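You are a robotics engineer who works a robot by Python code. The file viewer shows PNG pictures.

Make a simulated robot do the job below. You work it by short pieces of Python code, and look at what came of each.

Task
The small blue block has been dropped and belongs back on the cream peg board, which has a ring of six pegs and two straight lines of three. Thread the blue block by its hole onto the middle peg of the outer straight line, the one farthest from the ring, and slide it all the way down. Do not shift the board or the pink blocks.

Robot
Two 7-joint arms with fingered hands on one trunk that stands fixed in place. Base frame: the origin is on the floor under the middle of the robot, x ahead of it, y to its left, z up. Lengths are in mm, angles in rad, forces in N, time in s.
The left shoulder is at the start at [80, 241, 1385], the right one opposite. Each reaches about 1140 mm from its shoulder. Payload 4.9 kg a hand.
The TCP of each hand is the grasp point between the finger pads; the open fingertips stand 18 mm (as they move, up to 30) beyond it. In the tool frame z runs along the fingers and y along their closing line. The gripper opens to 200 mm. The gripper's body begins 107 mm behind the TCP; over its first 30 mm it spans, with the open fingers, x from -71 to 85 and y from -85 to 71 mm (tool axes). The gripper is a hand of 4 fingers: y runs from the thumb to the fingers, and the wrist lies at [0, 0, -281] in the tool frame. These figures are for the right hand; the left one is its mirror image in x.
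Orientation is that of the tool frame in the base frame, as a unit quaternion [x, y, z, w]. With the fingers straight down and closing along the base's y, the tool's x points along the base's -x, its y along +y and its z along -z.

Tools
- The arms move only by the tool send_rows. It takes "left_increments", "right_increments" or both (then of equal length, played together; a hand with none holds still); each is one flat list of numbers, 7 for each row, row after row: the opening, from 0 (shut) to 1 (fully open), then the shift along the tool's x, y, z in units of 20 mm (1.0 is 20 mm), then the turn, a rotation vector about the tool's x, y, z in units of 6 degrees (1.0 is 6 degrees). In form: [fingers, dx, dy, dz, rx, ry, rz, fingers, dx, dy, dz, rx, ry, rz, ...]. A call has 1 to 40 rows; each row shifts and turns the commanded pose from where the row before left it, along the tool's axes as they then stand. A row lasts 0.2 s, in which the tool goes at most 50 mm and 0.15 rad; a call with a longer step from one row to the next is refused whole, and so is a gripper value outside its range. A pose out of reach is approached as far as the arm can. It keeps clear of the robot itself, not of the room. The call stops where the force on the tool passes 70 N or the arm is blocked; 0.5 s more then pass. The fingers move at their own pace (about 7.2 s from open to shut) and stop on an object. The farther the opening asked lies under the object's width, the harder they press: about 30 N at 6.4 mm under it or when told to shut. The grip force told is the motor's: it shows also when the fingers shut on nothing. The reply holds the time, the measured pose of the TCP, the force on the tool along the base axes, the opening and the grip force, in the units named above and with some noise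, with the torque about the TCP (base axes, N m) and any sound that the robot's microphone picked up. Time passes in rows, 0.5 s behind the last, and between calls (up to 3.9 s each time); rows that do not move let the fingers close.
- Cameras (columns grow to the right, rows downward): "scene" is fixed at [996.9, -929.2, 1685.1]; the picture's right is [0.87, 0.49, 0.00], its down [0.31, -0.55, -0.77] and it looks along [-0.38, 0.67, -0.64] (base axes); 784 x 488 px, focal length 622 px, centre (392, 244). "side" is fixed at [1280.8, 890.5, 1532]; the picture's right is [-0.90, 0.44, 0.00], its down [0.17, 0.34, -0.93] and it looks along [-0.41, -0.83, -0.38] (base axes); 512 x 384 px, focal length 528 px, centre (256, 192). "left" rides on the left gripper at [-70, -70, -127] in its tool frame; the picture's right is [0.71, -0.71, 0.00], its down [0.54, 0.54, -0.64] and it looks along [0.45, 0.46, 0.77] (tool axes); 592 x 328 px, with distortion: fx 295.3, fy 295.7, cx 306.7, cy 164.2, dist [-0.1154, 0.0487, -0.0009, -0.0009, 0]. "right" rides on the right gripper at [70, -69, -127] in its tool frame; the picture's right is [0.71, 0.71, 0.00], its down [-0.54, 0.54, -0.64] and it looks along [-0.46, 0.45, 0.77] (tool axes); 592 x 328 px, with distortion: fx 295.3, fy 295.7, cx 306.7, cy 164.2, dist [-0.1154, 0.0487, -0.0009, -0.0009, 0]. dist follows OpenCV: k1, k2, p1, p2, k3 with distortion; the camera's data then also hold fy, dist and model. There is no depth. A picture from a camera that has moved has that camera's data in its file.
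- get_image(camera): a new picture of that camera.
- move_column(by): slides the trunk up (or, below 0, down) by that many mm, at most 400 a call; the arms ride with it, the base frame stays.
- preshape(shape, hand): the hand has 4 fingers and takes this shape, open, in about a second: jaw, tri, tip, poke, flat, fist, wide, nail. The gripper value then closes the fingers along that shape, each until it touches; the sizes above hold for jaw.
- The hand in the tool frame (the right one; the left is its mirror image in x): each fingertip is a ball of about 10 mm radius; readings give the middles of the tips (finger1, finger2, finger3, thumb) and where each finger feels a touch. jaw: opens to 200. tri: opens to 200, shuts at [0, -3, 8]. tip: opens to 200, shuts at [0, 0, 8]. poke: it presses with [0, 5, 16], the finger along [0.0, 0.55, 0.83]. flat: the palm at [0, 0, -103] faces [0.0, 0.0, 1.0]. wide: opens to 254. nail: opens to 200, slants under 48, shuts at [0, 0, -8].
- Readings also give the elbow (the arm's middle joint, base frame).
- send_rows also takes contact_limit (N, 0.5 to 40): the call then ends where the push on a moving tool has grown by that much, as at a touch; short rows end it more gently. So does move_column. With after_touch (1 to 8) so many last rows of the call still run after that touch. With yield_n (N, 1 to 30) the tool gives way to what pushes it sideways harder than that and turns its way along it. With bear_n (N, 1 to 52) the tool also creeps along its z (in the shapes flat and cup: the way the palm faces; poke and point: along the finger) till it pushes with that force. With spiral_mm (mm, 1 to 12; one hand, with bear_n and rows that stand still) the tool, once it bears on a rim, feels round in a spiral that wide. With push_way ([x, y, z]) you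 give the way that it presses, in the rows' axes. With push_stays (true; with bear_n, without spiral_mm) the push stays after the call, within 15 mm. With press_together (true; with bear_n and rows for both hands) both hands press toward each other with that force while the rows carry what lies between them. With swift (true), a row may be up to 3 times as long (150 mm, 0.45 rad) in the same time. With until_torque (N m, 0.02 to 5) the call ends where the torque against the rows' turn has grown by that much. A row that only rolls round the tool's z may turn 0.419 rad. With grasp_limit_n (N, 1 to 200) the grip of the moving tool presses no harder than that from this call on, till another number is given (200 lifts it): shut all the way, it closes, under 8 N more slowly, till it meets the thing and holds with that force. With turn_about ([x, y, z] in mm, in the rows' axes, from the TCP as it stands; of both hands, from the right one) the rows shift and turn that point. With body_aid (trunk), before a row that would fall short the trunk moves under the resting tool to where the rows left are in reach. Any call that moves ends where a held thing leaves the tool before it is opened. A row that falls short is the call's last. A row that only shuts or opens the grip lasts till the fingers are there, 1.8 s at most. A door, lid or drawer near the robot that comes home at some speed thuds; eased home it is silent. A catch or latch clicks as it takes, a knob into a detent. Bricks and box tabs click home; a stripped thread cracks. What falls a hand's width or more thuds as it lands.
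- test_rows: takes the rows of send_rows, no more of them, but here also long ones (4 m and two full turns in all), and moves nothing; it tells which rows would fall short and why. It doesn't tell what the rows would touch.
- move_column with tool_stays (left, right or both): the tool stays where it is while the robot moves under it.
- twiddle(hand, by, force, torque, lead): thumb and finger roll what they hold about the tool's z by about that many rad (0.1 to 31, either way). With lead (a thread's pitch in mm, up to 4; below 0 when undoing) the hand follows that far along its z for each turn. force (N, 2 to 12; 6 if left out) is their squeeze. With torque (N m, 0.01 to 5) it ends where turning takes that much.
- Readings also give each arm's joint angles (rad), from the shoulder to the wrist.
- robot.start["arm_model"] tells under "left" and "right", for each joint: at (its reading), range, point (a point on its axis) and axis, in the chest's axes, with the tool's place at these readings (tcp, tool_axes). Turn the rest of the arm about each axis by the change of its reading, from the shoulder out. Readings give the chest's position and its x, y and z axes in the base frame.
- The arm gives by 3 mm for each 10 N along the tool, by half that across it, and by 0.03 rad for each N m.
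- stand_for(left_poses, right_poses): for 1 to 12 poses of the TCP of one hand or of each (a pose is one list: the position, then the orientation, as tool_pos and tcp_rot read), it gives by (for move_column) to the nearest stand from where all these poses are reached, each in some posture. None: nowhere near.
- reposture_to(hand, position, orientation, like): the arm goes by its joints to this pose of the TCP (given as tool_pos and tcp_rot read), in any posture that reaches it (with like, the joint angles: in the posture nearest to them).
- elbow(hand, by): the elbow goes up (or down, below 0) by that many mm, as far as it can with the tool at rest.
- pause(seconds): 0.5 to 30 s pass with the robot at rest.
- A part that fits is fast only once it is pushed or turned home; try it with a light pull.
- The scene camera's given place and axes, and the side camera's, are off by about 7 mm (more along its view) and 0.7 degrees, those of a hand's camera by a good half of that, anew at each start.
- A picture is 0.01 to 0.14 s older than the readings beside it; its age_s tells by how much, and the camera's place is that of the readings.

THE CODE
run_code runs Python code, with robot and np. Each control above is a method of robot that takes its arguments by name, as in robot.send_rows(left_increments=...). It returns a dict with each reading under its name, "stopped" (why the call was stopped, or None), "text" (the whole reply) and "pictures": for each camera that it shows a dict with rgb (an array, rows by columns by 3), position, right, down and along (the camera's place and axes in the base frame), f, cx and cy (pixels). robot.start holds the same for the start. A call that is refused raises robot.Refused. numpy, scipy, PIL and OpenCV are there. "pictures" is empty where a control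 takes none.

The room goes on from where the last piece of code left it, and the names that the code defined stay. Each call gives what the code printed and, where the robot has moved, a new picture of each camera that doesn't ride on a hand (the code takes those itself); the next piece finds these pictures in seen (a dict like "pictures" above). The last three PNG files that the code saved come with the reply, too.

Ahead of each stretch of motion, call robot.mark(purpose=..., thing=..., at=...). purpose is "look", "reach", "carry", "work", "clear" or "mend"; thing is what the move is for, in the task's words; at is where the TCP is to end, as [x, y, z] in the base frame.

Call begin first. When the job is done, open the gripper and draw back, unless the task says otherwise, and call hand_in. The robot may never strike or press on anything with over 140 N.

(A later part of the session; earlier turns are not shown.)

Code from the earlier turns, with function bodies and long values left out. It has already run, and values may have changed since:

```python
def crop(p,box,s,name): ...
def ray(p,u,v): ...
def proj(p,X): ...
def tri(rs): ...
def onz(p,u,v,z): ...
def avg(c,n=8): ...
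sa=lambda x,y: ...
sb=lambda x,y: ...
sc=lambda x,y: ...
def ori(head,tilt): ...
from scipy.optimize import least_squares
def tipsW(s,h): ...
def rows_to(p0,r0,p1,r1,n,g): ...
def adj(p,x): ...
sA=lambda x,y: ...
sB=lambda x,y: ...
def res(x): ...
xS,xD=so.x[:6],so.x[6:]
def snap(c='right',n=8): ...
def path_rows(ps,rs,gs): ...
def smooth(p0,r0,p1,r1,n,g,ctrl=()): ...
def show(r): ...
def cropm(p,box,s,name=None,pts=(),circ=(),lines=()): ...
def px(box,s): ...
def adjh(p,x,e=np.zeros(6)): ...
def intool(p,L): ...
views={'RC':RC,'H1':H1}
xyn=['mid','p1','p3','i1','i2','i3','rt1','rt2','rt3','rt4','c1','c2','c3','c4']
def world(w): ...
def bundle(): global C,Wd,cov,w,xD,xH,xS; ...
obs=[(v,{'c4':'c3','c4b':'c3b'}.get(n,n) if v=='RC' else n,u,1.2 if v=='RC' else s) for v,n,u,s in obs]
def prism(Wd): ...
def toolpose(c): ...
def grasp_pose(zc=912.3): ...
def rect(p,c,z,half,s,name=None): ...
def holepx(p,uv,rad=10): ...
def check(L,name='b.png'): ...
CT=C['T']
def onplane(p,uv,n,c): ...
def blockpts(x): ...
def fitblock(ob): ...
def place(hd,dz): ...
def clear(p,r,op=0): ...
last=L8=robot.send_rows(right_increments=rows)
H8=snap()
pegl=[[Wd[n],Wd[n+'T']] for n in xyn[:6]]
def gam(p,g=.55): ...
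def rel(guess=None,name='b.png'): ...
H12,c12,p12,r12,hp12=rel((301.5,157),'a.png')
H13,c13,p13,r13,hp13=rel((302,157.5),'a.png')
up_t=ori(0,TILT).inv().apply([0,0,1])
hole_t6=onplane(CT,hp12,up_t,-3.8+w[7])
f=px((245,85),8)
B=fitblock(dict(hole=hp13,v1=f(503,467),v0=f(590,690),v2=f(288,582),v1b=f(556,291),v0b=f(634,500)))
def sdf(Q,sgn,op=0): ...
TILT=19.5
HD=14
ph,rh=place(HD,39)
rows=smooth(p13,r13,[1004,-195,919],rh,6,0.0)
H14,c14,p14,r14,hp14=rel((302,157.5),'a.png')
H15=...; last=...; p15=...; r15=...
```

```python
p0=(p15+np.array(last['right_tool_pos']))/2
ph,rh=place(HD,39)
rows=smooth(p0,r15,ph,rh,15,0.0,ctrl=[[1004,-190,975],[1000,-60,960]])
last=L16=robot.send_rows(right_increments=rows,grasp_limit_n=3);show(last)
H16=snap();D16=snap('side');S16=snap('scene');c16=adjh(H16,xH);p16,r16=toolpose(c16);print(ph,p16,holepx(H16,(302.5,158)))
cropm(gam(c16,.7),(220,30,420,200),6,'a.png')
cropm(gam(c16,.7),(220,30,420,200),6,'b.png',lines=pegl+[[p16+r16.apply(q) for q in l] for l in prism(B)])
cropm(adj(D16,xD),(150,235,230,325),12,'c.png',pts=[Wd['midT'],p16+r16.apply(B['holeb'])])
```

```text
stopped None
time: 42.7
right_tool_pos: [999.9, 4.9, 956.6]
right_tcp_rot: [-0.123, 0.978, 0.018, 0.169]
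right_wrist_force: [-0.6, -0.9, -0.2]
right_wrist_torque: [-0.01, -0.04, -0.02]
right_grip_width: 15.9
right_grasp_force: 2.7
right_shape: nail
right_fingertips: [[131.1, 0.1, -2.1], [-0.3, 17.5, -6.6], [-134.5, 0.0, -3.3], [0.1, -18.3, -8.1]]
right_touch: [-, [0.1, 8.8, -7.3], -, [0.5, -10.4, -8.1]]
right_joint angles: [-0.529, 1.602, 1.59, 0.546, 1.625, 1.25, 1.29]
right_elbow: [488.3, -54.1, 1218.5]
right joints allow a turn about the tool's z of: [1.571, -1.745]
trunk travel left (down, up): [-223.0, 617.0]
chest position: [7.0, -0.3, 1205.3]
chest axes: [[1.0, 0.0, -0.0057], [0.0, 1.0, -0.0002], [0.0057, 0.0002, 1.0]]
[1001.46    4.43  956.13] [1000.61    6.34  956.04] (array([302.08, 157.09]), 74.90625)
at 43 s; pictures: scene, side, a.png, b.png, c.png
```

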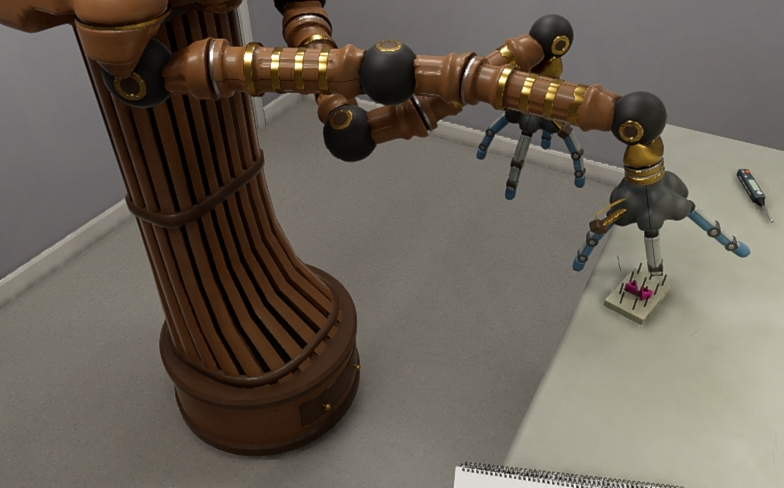

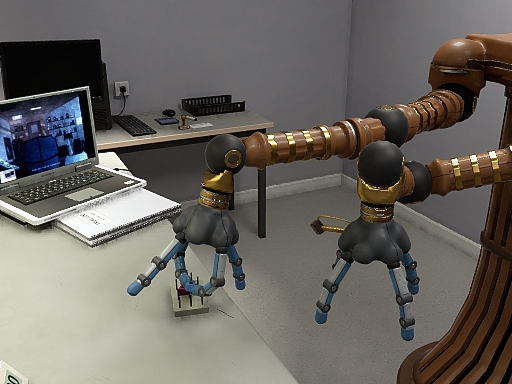

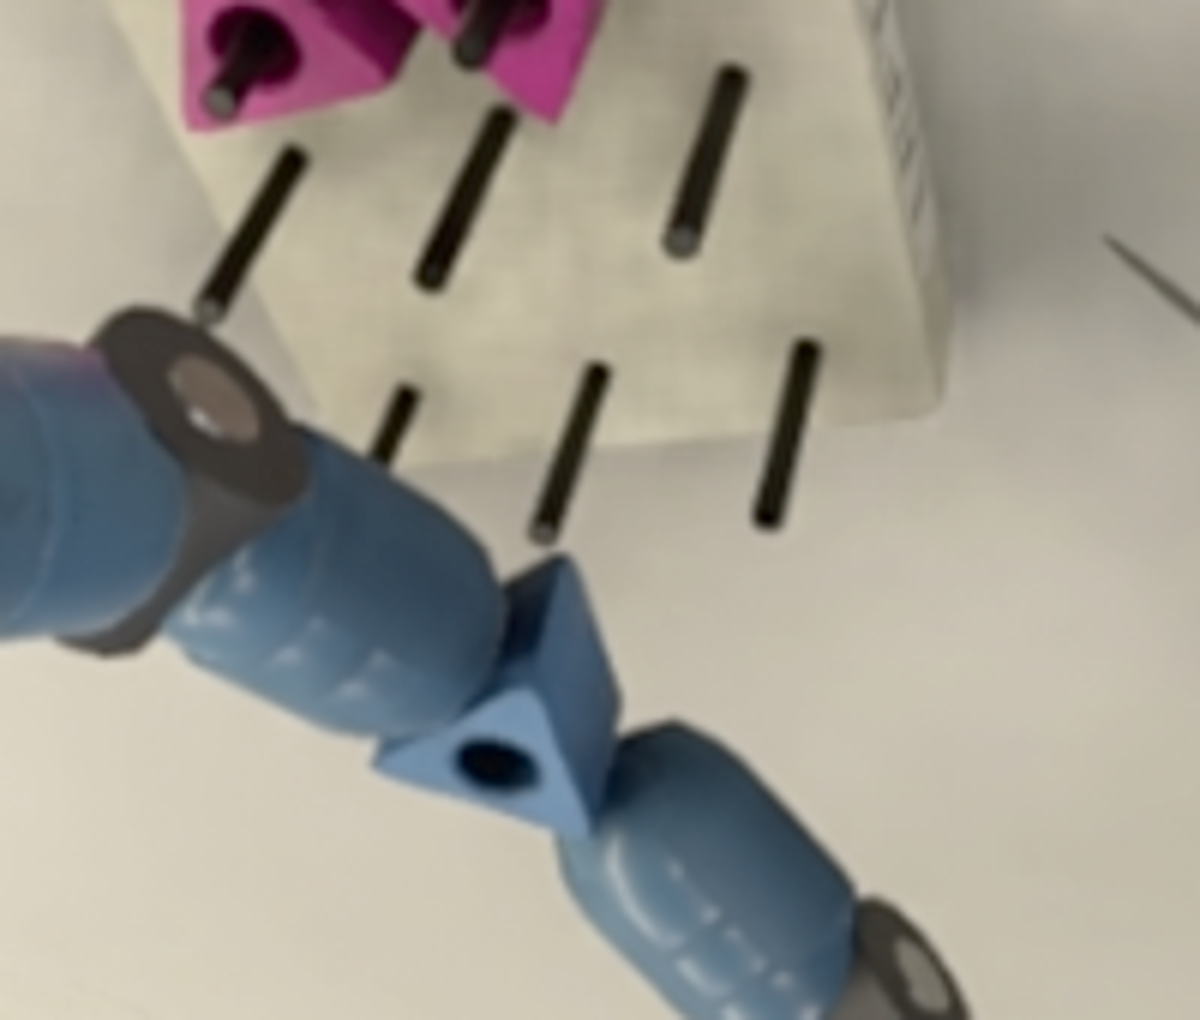

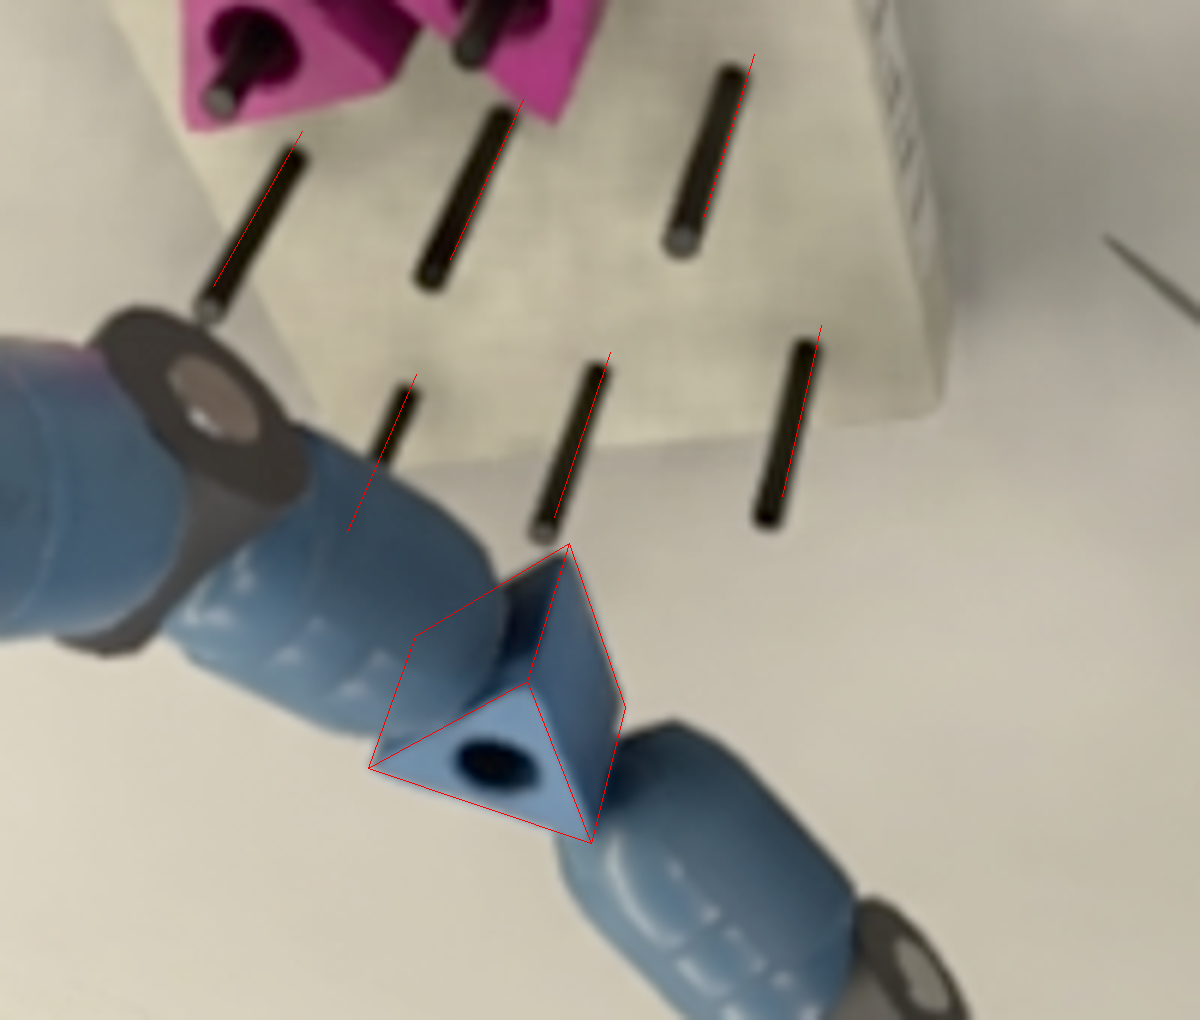

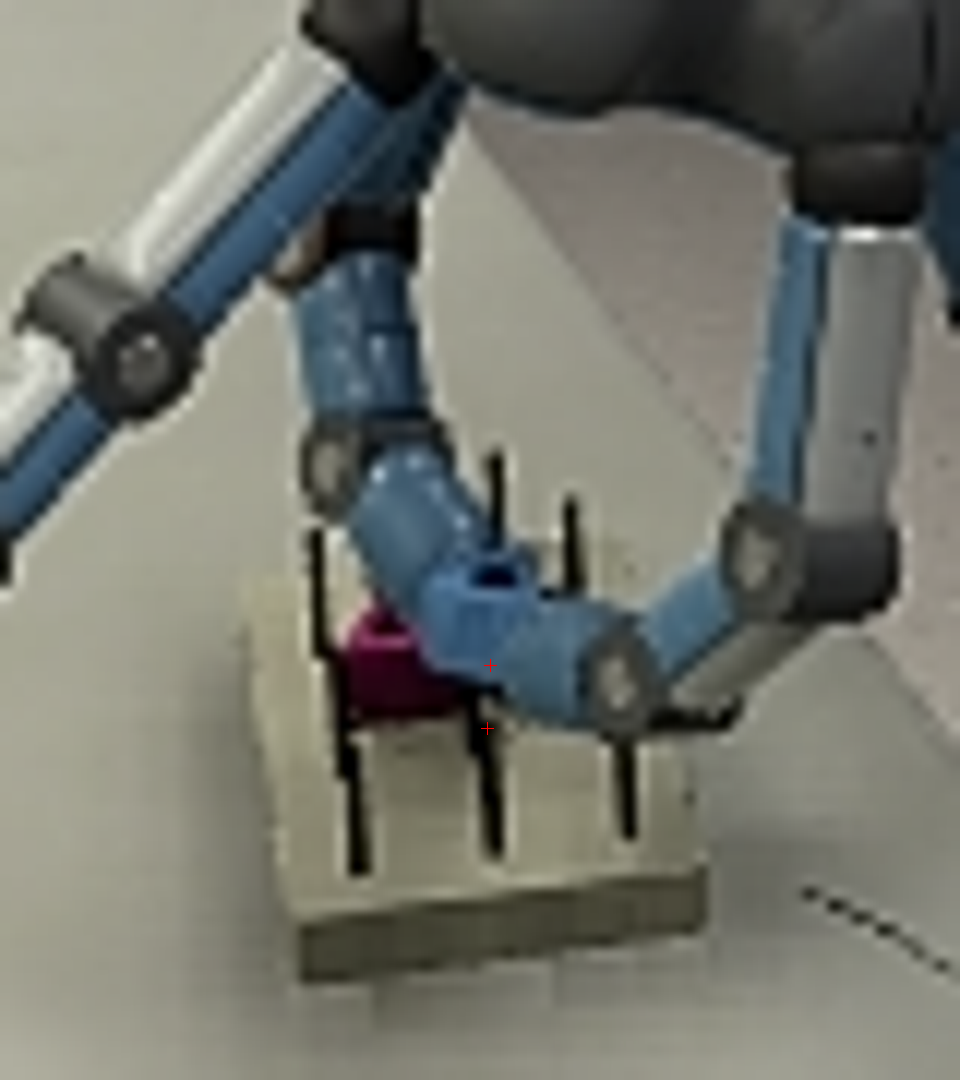

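```python
f=px((220,30),6)
o16=dict(midT=(543,531),mid=(597,373),p1T=(767,517),p1=(807,351),p3=(408,396),i1T=(681,240),i1=(733,79),i2T=(431,278),i2=(504,118),i3T=(208,308),i3=(294,158))
o16={k:f(*q) for k,q in o16.items()}
TILT=17.2
B=fitblock(dict(hole=np.array([302.08,157.09]),v1=f(528,683),v0=f(591,838),v2=f(368,767),v1b=f(566,549),v0b=f(624,703)))
TILT=19.5
def avgview(H,L):
    c=adjh(H,xH);p,r=toolpose(c);q=dict(H);q['position']=H['position']+(np.array(L['right_tool_pos'])+[.9,1.1,-.6]-p)/2;return q
views['H16']=avgview(H16,L16);views['H8']=avgview(H8,L8)
for n,u in o16.items(): obs.append(('H16',n,u,.35))
f=px((220,0),6)
for n,q in dict(rt2=(826,721),rt2B=(851,585),rt1=(1031,721),rt1B=(1043,578),rt3=(1135,842),rt3B=(1140,700),rt4=(754,838),rt4B=(781,705),c3=(655,520),c3b=(680,457),i1=(1133,905),i2=(971,905)).items(): obs.append(('H8',n,f(*q),.4))
f=px((0,0),2)
for n,q in dict(midT=(763.5,385),p1T=(815.5,387),c4=(858,165),c4b=(855,143)).items(): obs.append(('H8',n,f(*q),.7))
Cold=C;Wold=Wd;xHold=xH.copy()
bundle()
p16,r16=toolpose(C['H16'])
Bw={k:p16+r16.apply(v) for k,v in B.items()}
# re-seat the block on its ray with the refreshed hand calibration
o,d=ray(C['H16'],302.08,157.09);ht=o+d*(Bw['hole'][2]-o[2])/d[2];sh_=ht-Bw['hole'];print('calib shift',sh_)
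Bw={k:v+sh_ for k,v in Bw.items()}
print('tool',p16,'hole top',Bw['hole'],'bottom',Bw['holeb'],'peg top',Wd['midT'],'offset',Bw['holeb']-Wd['midT'])
uD=px((150,235),12)(495,577);print('side pred/obs',proj(C['D'],Bw['hole']),uD,tri([ray(C['H16'],302.08,157.09),ray(C['D'],*uD)]))
cropm(gam(C['H16'],.7),(220,30,420,200),6,'b.png',lines=[[Wd[n],Wd[n+'T']] for n in xyn[:6]]+prism(Bw),pts=[Bw['holeb'],Wd['midT']+[0,0,Bw['holeb'][2]-Wd['midT'][2]]])
cropm(adj(D16,xD),(170,270,215,315),22,'c.png',pts=[Wd['midT'],Wd['mid'],Wd['p1'],Wd['p3'],Bw['hole']])
cropm(adj(S16,xS),(625,245,685,305),16,'a.png',pts=[Wd['midT'],Wd['p1T'],Wd['p3T'],Bw['holeb']])
```

```text
block [ -2.39  -2.61 -12.24] [-0.27  0.07 -0.35] cost 3.880926804009486
cost 73.19060501526928 246
hand [-0.52  4.75 -5.78] [-0.4  -0.36 -0.14] sd [0.47 0.49 0.62] [0.12 0.11 0.11]
zt,hb,hp,bx,by,yaw,R,h [ 899.84   13.66   24.84 1019.18 -244.68  102.81   12.32   16.74] sd [0.49 0.27 0.15 0.4  0.47 0.5  0.11 0.23]
{'mid': array([1001.18,    2.04]), 'p1': array([978.85,   7.34]), 'p3': array([1023.71,   -2.85]), 'i1': array([971.88, -22.74]), 'i2': array([994.27, -27.77]), 'i3': array([1016.74,  -33.16])} [0.47 0.63]
tip res [array([1.15, 2.41]), array([-1.43, -0.7 ]), array([ 0.87, -1.85]), array([-0.77, -1.38]), array([-2.05,  0.19]), array([0.24, 2.53]), array([-0.81,  0.2 ])]
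view [[ 0.03  0.05  0.11]
 [ 0.16 -0.02  0.03]
 [-0.11 -0.13  0.06]
 [-0.8  -0.14 -0.41]
 [-0.15 -0.1   0.27]]
big []
calib shift [-0.21  0.05  0.  ]
tool [999.74   5.99 955.43] hole top [998.4    3.15 967.78] bottom [999.06   3.12 951.07] peg top [1001.18    2.04  938.33] offset [-2.13  1.07 12.73]
side pred/obs [[190.85 282.79]] [190.75 282.58] (array([998.36,   2.87, 968.03]), [0.2, 0.2])
at 43 s; pictures: b.png, c.png, a.png
```

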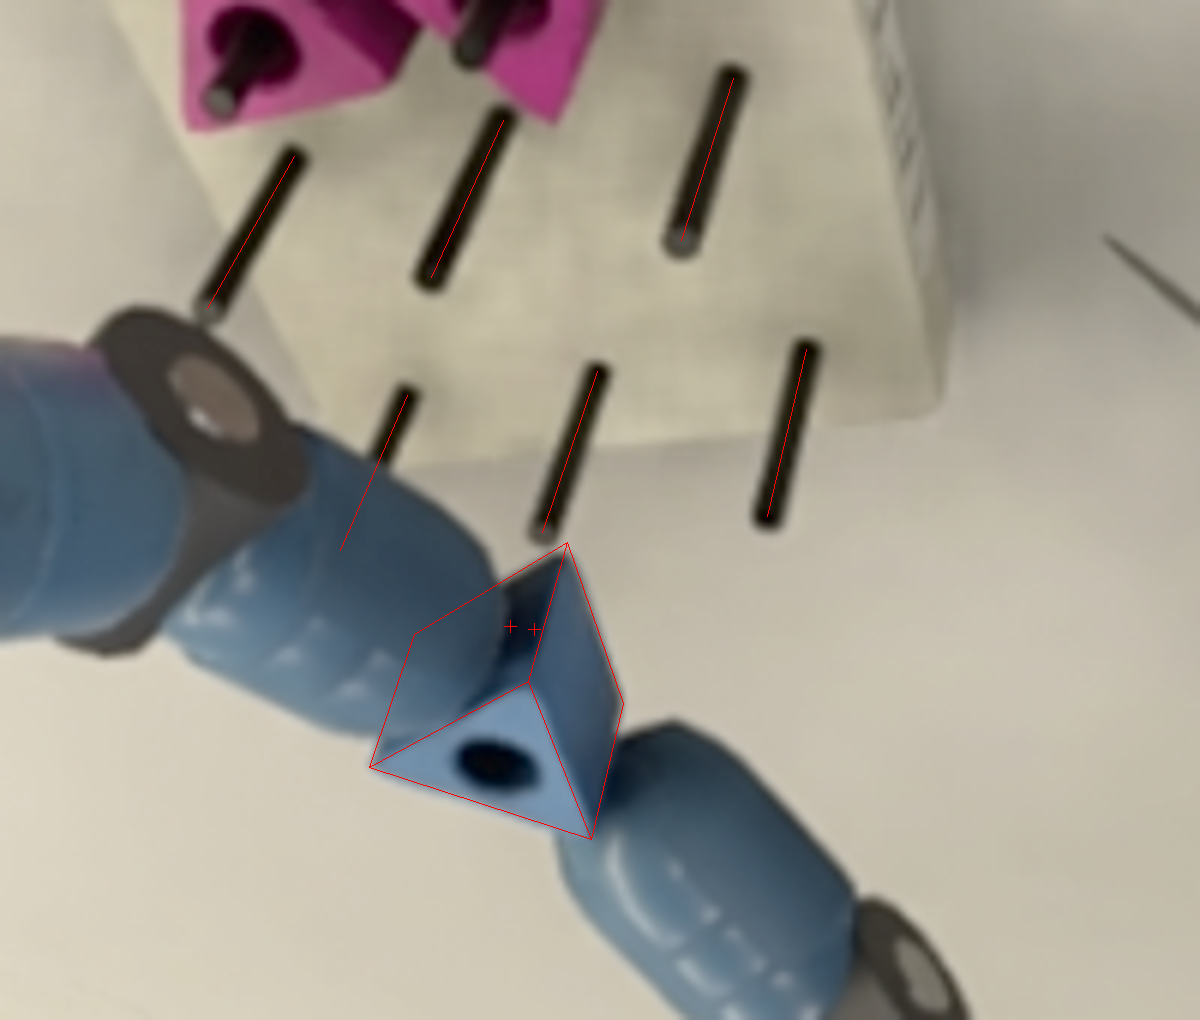

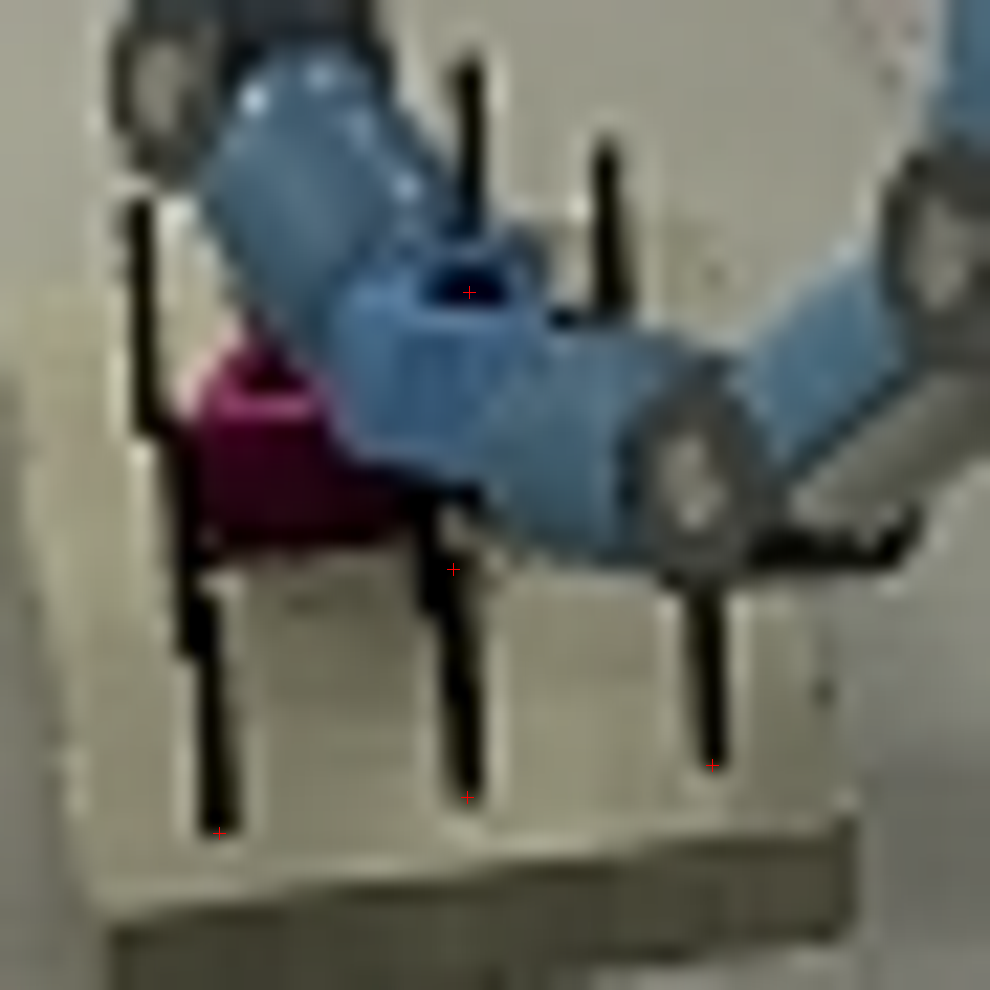

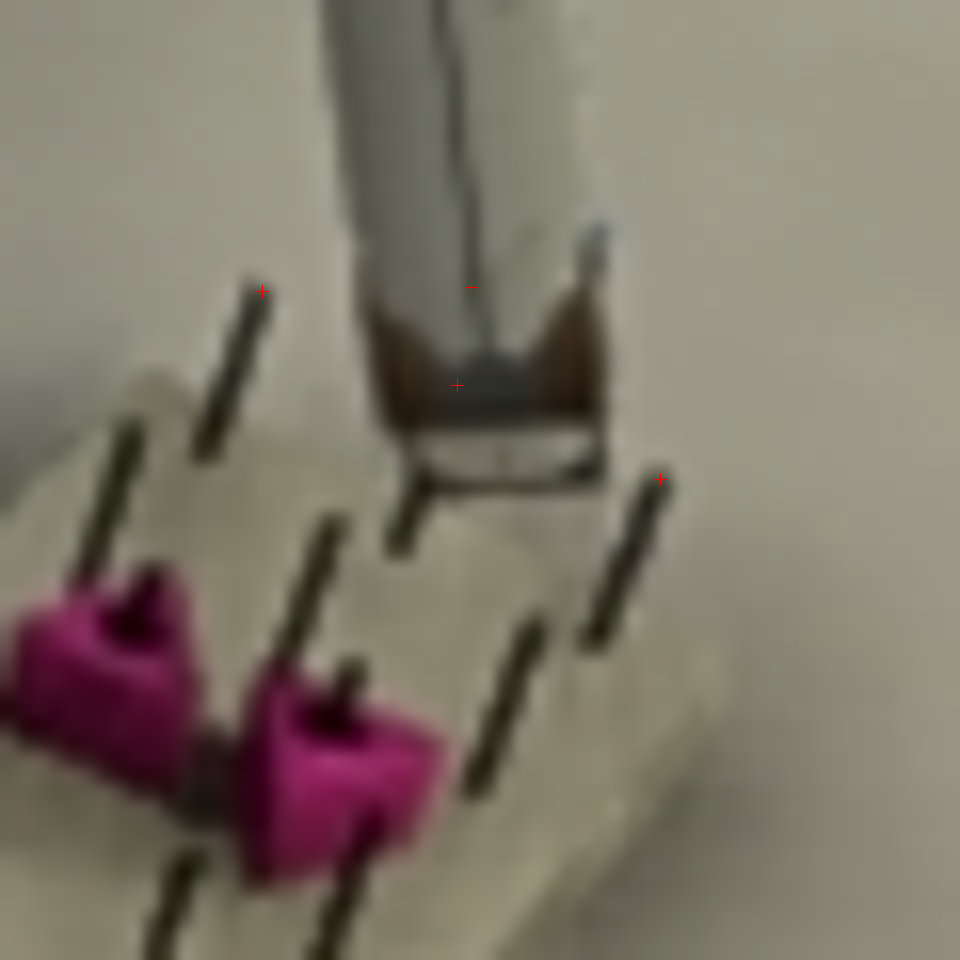

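```python
Bt={k:r16.inv().apply(v-p16) for k,v in Bw.items()}
d=np.array([2.3,-1.05,-10.0])
last=L17=robot.send_rows(right_increments=smooth(p16,r16,p16+d,r16,4,0.0,ctrl=[p16+[2.3,-1.05,-4]]),grasp_limit_n=3);show(last)
H17=snap();D17=snap('side');c17=adjh(avgview(H17,L17),xH,np.r_[-.8,-.14,-.41,0,0,0]);p17,r17=toolpose(c17);print(p17-p16,holepx(H17,(302.5,158)))
pegl=[[Wd[n],Wd[n+'T']] for n in xyn[:6]]
cropm(gam(c17,.7),(220,30,420,200),6,'a.png')
cropm(gam(c17,.7),(220,30,420,200),6,'b.png',lines=pegl+[[p17+r17.apply(q) for q in l] for l in prism(Bt)])
cropm(adj(D17,xD),(170,270,215,315),22,'c.png',pts=[Wd['midT'],Wd['mid'],p17+r17.apply(Bt['hole'])])
print(p17+r17.apply(Bt['holeb'])-Wd['midT'])
```

```text
stopped None
time: 43.9
right_tool_pos: [1002.3, 3.2, 946.0]
right_tcp_rot: [-0.122, 0.978, 0.017, 0.168]
right_wrist_force: [-0.2, -0.4, 0.2]
right_wrist_torque: [0.0, -0.04, 0.02]
right_grip_width: 15.9
right_grasp_force: 2.7
right_shape: nail
right_fingertips: [[131.1, 0.1, -2.1], [-0.3, 17.5, -6.6], [-134.5, 0.0, -3.3], [0.1, -18.3, -8.1]]
right_touch: [-, [0.6, 9.3, -8.2], -, [-0.1, -10.1, -8.2]]
right_joint angles: [-0.503, 1.588, 1.59, 0.497, 1.623, 1.239, 1.314]
right_elbow: [491.3, -62.4, 1210.2]
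right joints allow a turn about the tool's z of: [1.571, -4.363]
trunk travel left (down, up): [-223.0, 617.0]
chest position: [7.2, -0.6, 1205.3]
chest axes: [[1.0, 0.0, -0.0059], [0.0, 1.0, 0.0], [0.0059, 0.0, 1.0]]
[  2.99  -1.65 -10.18] (array([302.01, 157.09]), 76.4375)
[ 0.87 -0.58  2.56]
at 44 s; pictures: scene, side, a.png, b.png, c.png
```

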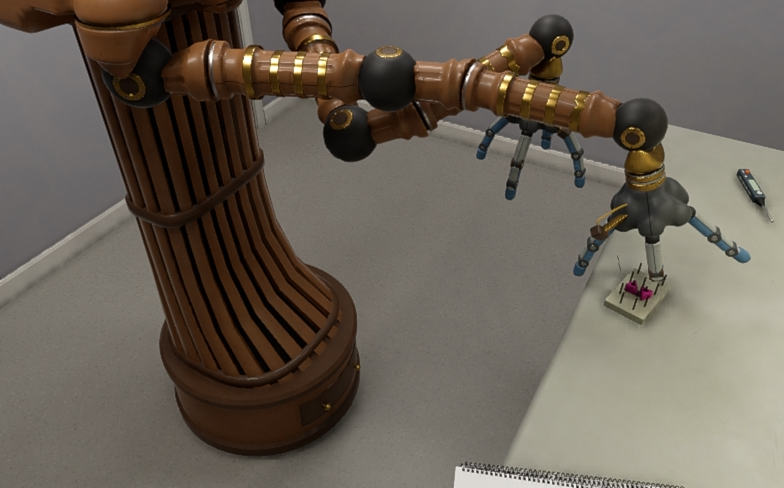

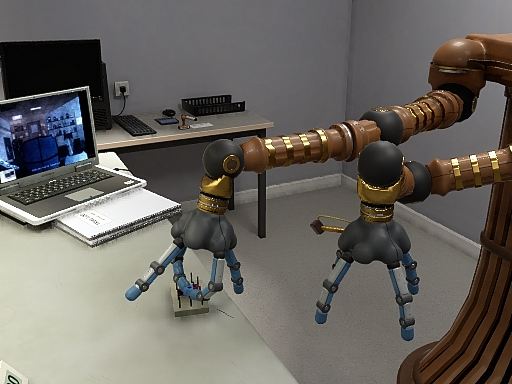

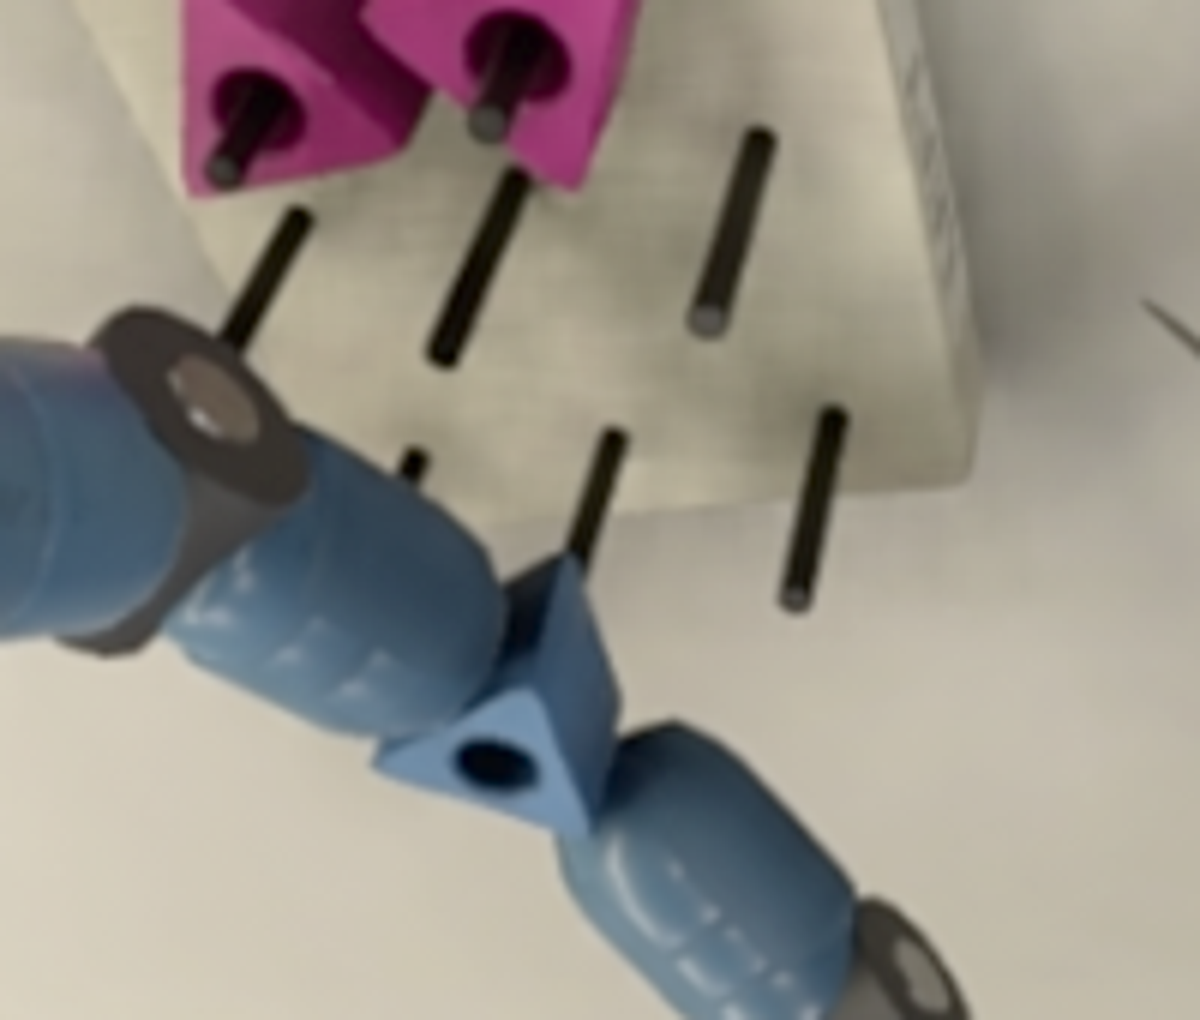

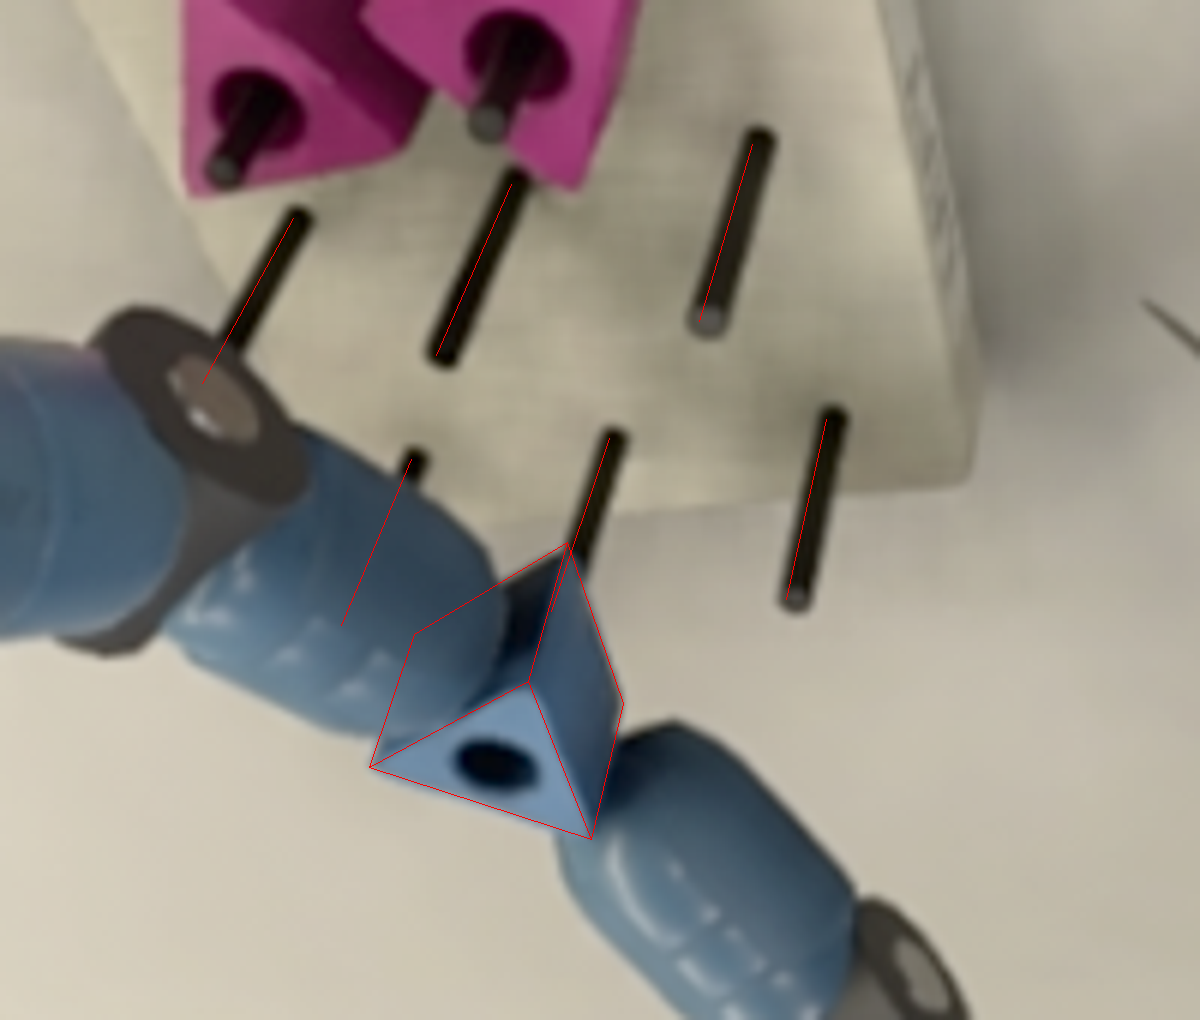

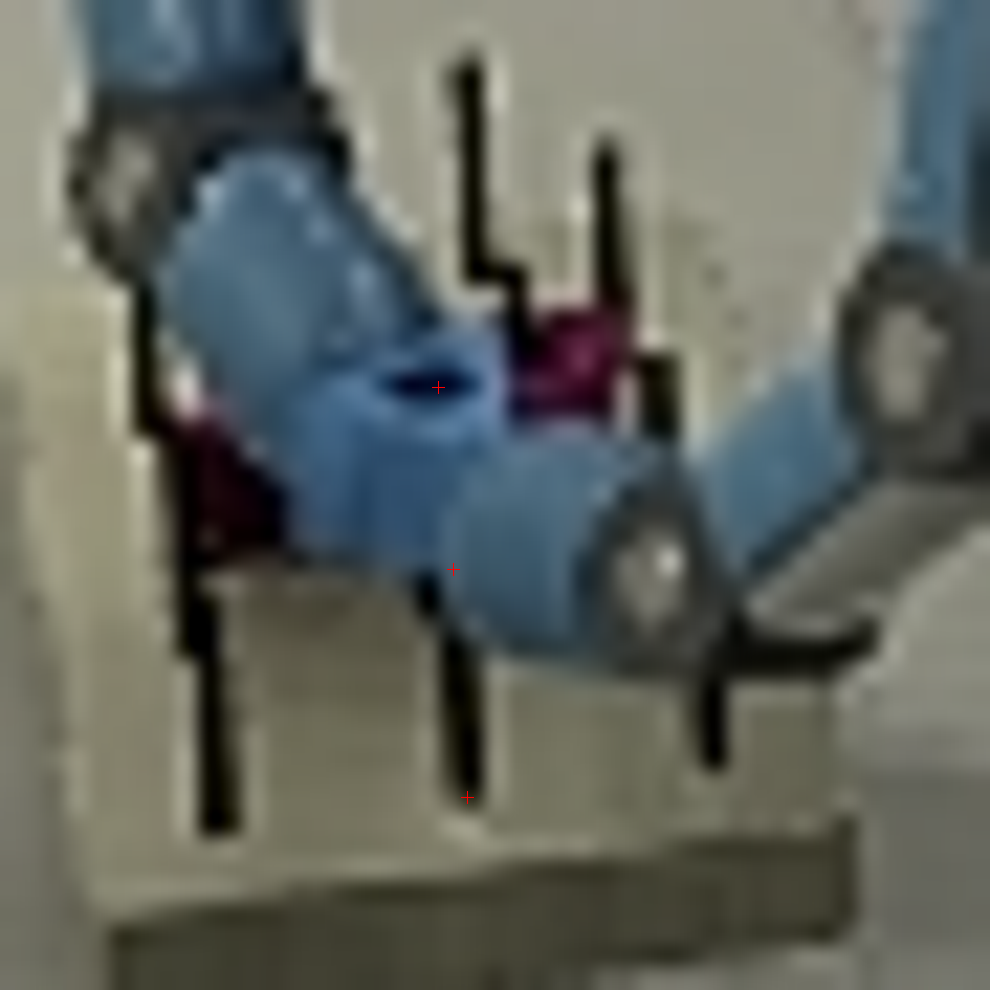

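```python
def localize(c,ob,sig=(1,1,.5)):
    def res(e): return np.r_[np.concatenate([(proj(adj(c,e),Wd[k])[0]-u)/.35 for k,u in ob.items()]),e[:3]/np.array(sig),e[3:]/.001]
    s=least_squares(res,np.zeros(6),x_scale=[1,1,1,.001,.001,.001]);print('corr',s.x[:3],'cost',s.cost);return adj(c,s.x)
f=px((220,30),6)
c17b=localize(c17,{k:f(*q) for k,q in dict(mid=(614,439),p1=(833,418),p1T=(795,598),i1=(759,140),i1T=(707,320),i2T=(443,354),i3=(298,219),p3=(416,459)).items()})
p17,r17=toolpose(c17b);off=p17+r17.apply(Bt['holeb'])-Wd['midT'];print('offset',off)
cor=np.array([-(off[0]-.2)*.75,-off[1]*.75,0])
for dz in [9,10,11,12,13,14]: print(dz,{k:float(v) for k,v in clear(p17+cor-[0,0,dz],r17).items()})
assert np.linalg.norm(off[:2])<2.2
ps=[p17,p17+cor*.7-[0,0,.3],p17+cor-[0,0,1]]+[p17+cor-[0,0,z] for z in [2,3.2,4.6,6,7.5]]
robot.mark(purpose='work',thing='small blue block onto the middle peg of the outer line',at=[float(v) for v in p17+cor-[0,0,12]])
last=L18=robot.send_rows(right_increments=path_rows(ps,[r17]*len(ps),0.0),grasp_limit_n=3,contact_limit=1.5);show(last)
H18=snap();D18=snap('side');c18=adjh(avgview(H18,L18),xH,np.r_[-.8,-.14,-.41,0,0,0]);p18,r18=toolpose(c18);print(p18-p17,holepx(H18,(302.5,158)))
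cropm(gam(c18,.7),(220,30,420,200),6,'a.png')
cropm(gam(c18,.7),(220,30,420,200),6,'b.png',lines=pegl+[[p18+r18.apply(q) for q in l] for l in prism(Bt)])
cropm(adj(D18,xD),(170,270,215,315),22,'c.png',pts=[Wd['midT'],Wd['mid'],p18+r18.apply(Bt['hole'])])
print(p18+r18.apply(Bt['holeb'])-Wd['midT'])
```

```text
corr [ 0.72  0.06 -0.14] cost 2.270458143391436
offset [ 1.59 -0.55  2.39]
9 {'p1': 10.2, 'p3': 10.4, 'i1': 21.7, 'i2': 2.8, 'i3': 3.3}
10 {'p1': 9.9, 'p3': 10.2, 'i1': 21.5, 'i2': 2.2, 'i3': 2.6}
11 {'p1': 9.8, 'p3': 10.0, 'i1': 21.4, 'i2': 1.7, 'i3': 1.9}
12 {'p1': 9.7, 'p3': 9.9, 'i1': 21.3, 'i2': 1.2, 'i3': 1.2}
13 {'p1': 9.6, 'p3': 9.8, 'i1': 21.2, 'i2': 0.7, 'i3': 0.6}
14 {'p1': 9.6, 'p3': 9.8, 'i1': 21.1, 'i2': 0.4, 'i3': 0.0}
stopped None
time: 45.8
right_tool_pos: [1001.0, 2.8, 938.6]
right_tcp_rot: [-0.122, 0.978, 0.018, 0.169]
right_wrist_force: [0.3, 0.1, -0.1]
right_wrist_torque: [-0.01, -0.01, 0.01]
right_grip_width: 17.0
right_grasp_force: 2.6
right_shape: nail
right_fingertips: [[131.1, 0.1, -2.1], [-0.2, 16.8, -10.0], [-134.5, 0.0, -3.3], [0.1, -18.3, -8.1]]
right_touch: [-, [0.1, 9.1, -7.3], -, [0.4, -9.6, -8.2]]
right_joint angles: [-0.517, 1.581, 1.595, 0.527, 1.628, 1.23, 1.3]
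right_elbow: [486.2, -53.3, 1209.3]
right joints allow a turn about the tool's z of: [1.571, -4.363]
the right forearm leant on something, up to 14 N
trunk travel left (down, up): [-223.0, 617.0]
chest position: [7.1, -0.4, 1205.3]
chest axes: [[1.0, 0.0, -0.0058], [0.0, 1.0, -0.0002], [0.0058, 0.0002, 1.0]]
[-2.28 -0.4  -7.38] (array([301.28, 157.31]), 90.078125)
[-0.69 -0.94 -4.99]
at 46 s; pictures: scene, side, a.png, b.png, c.png
```

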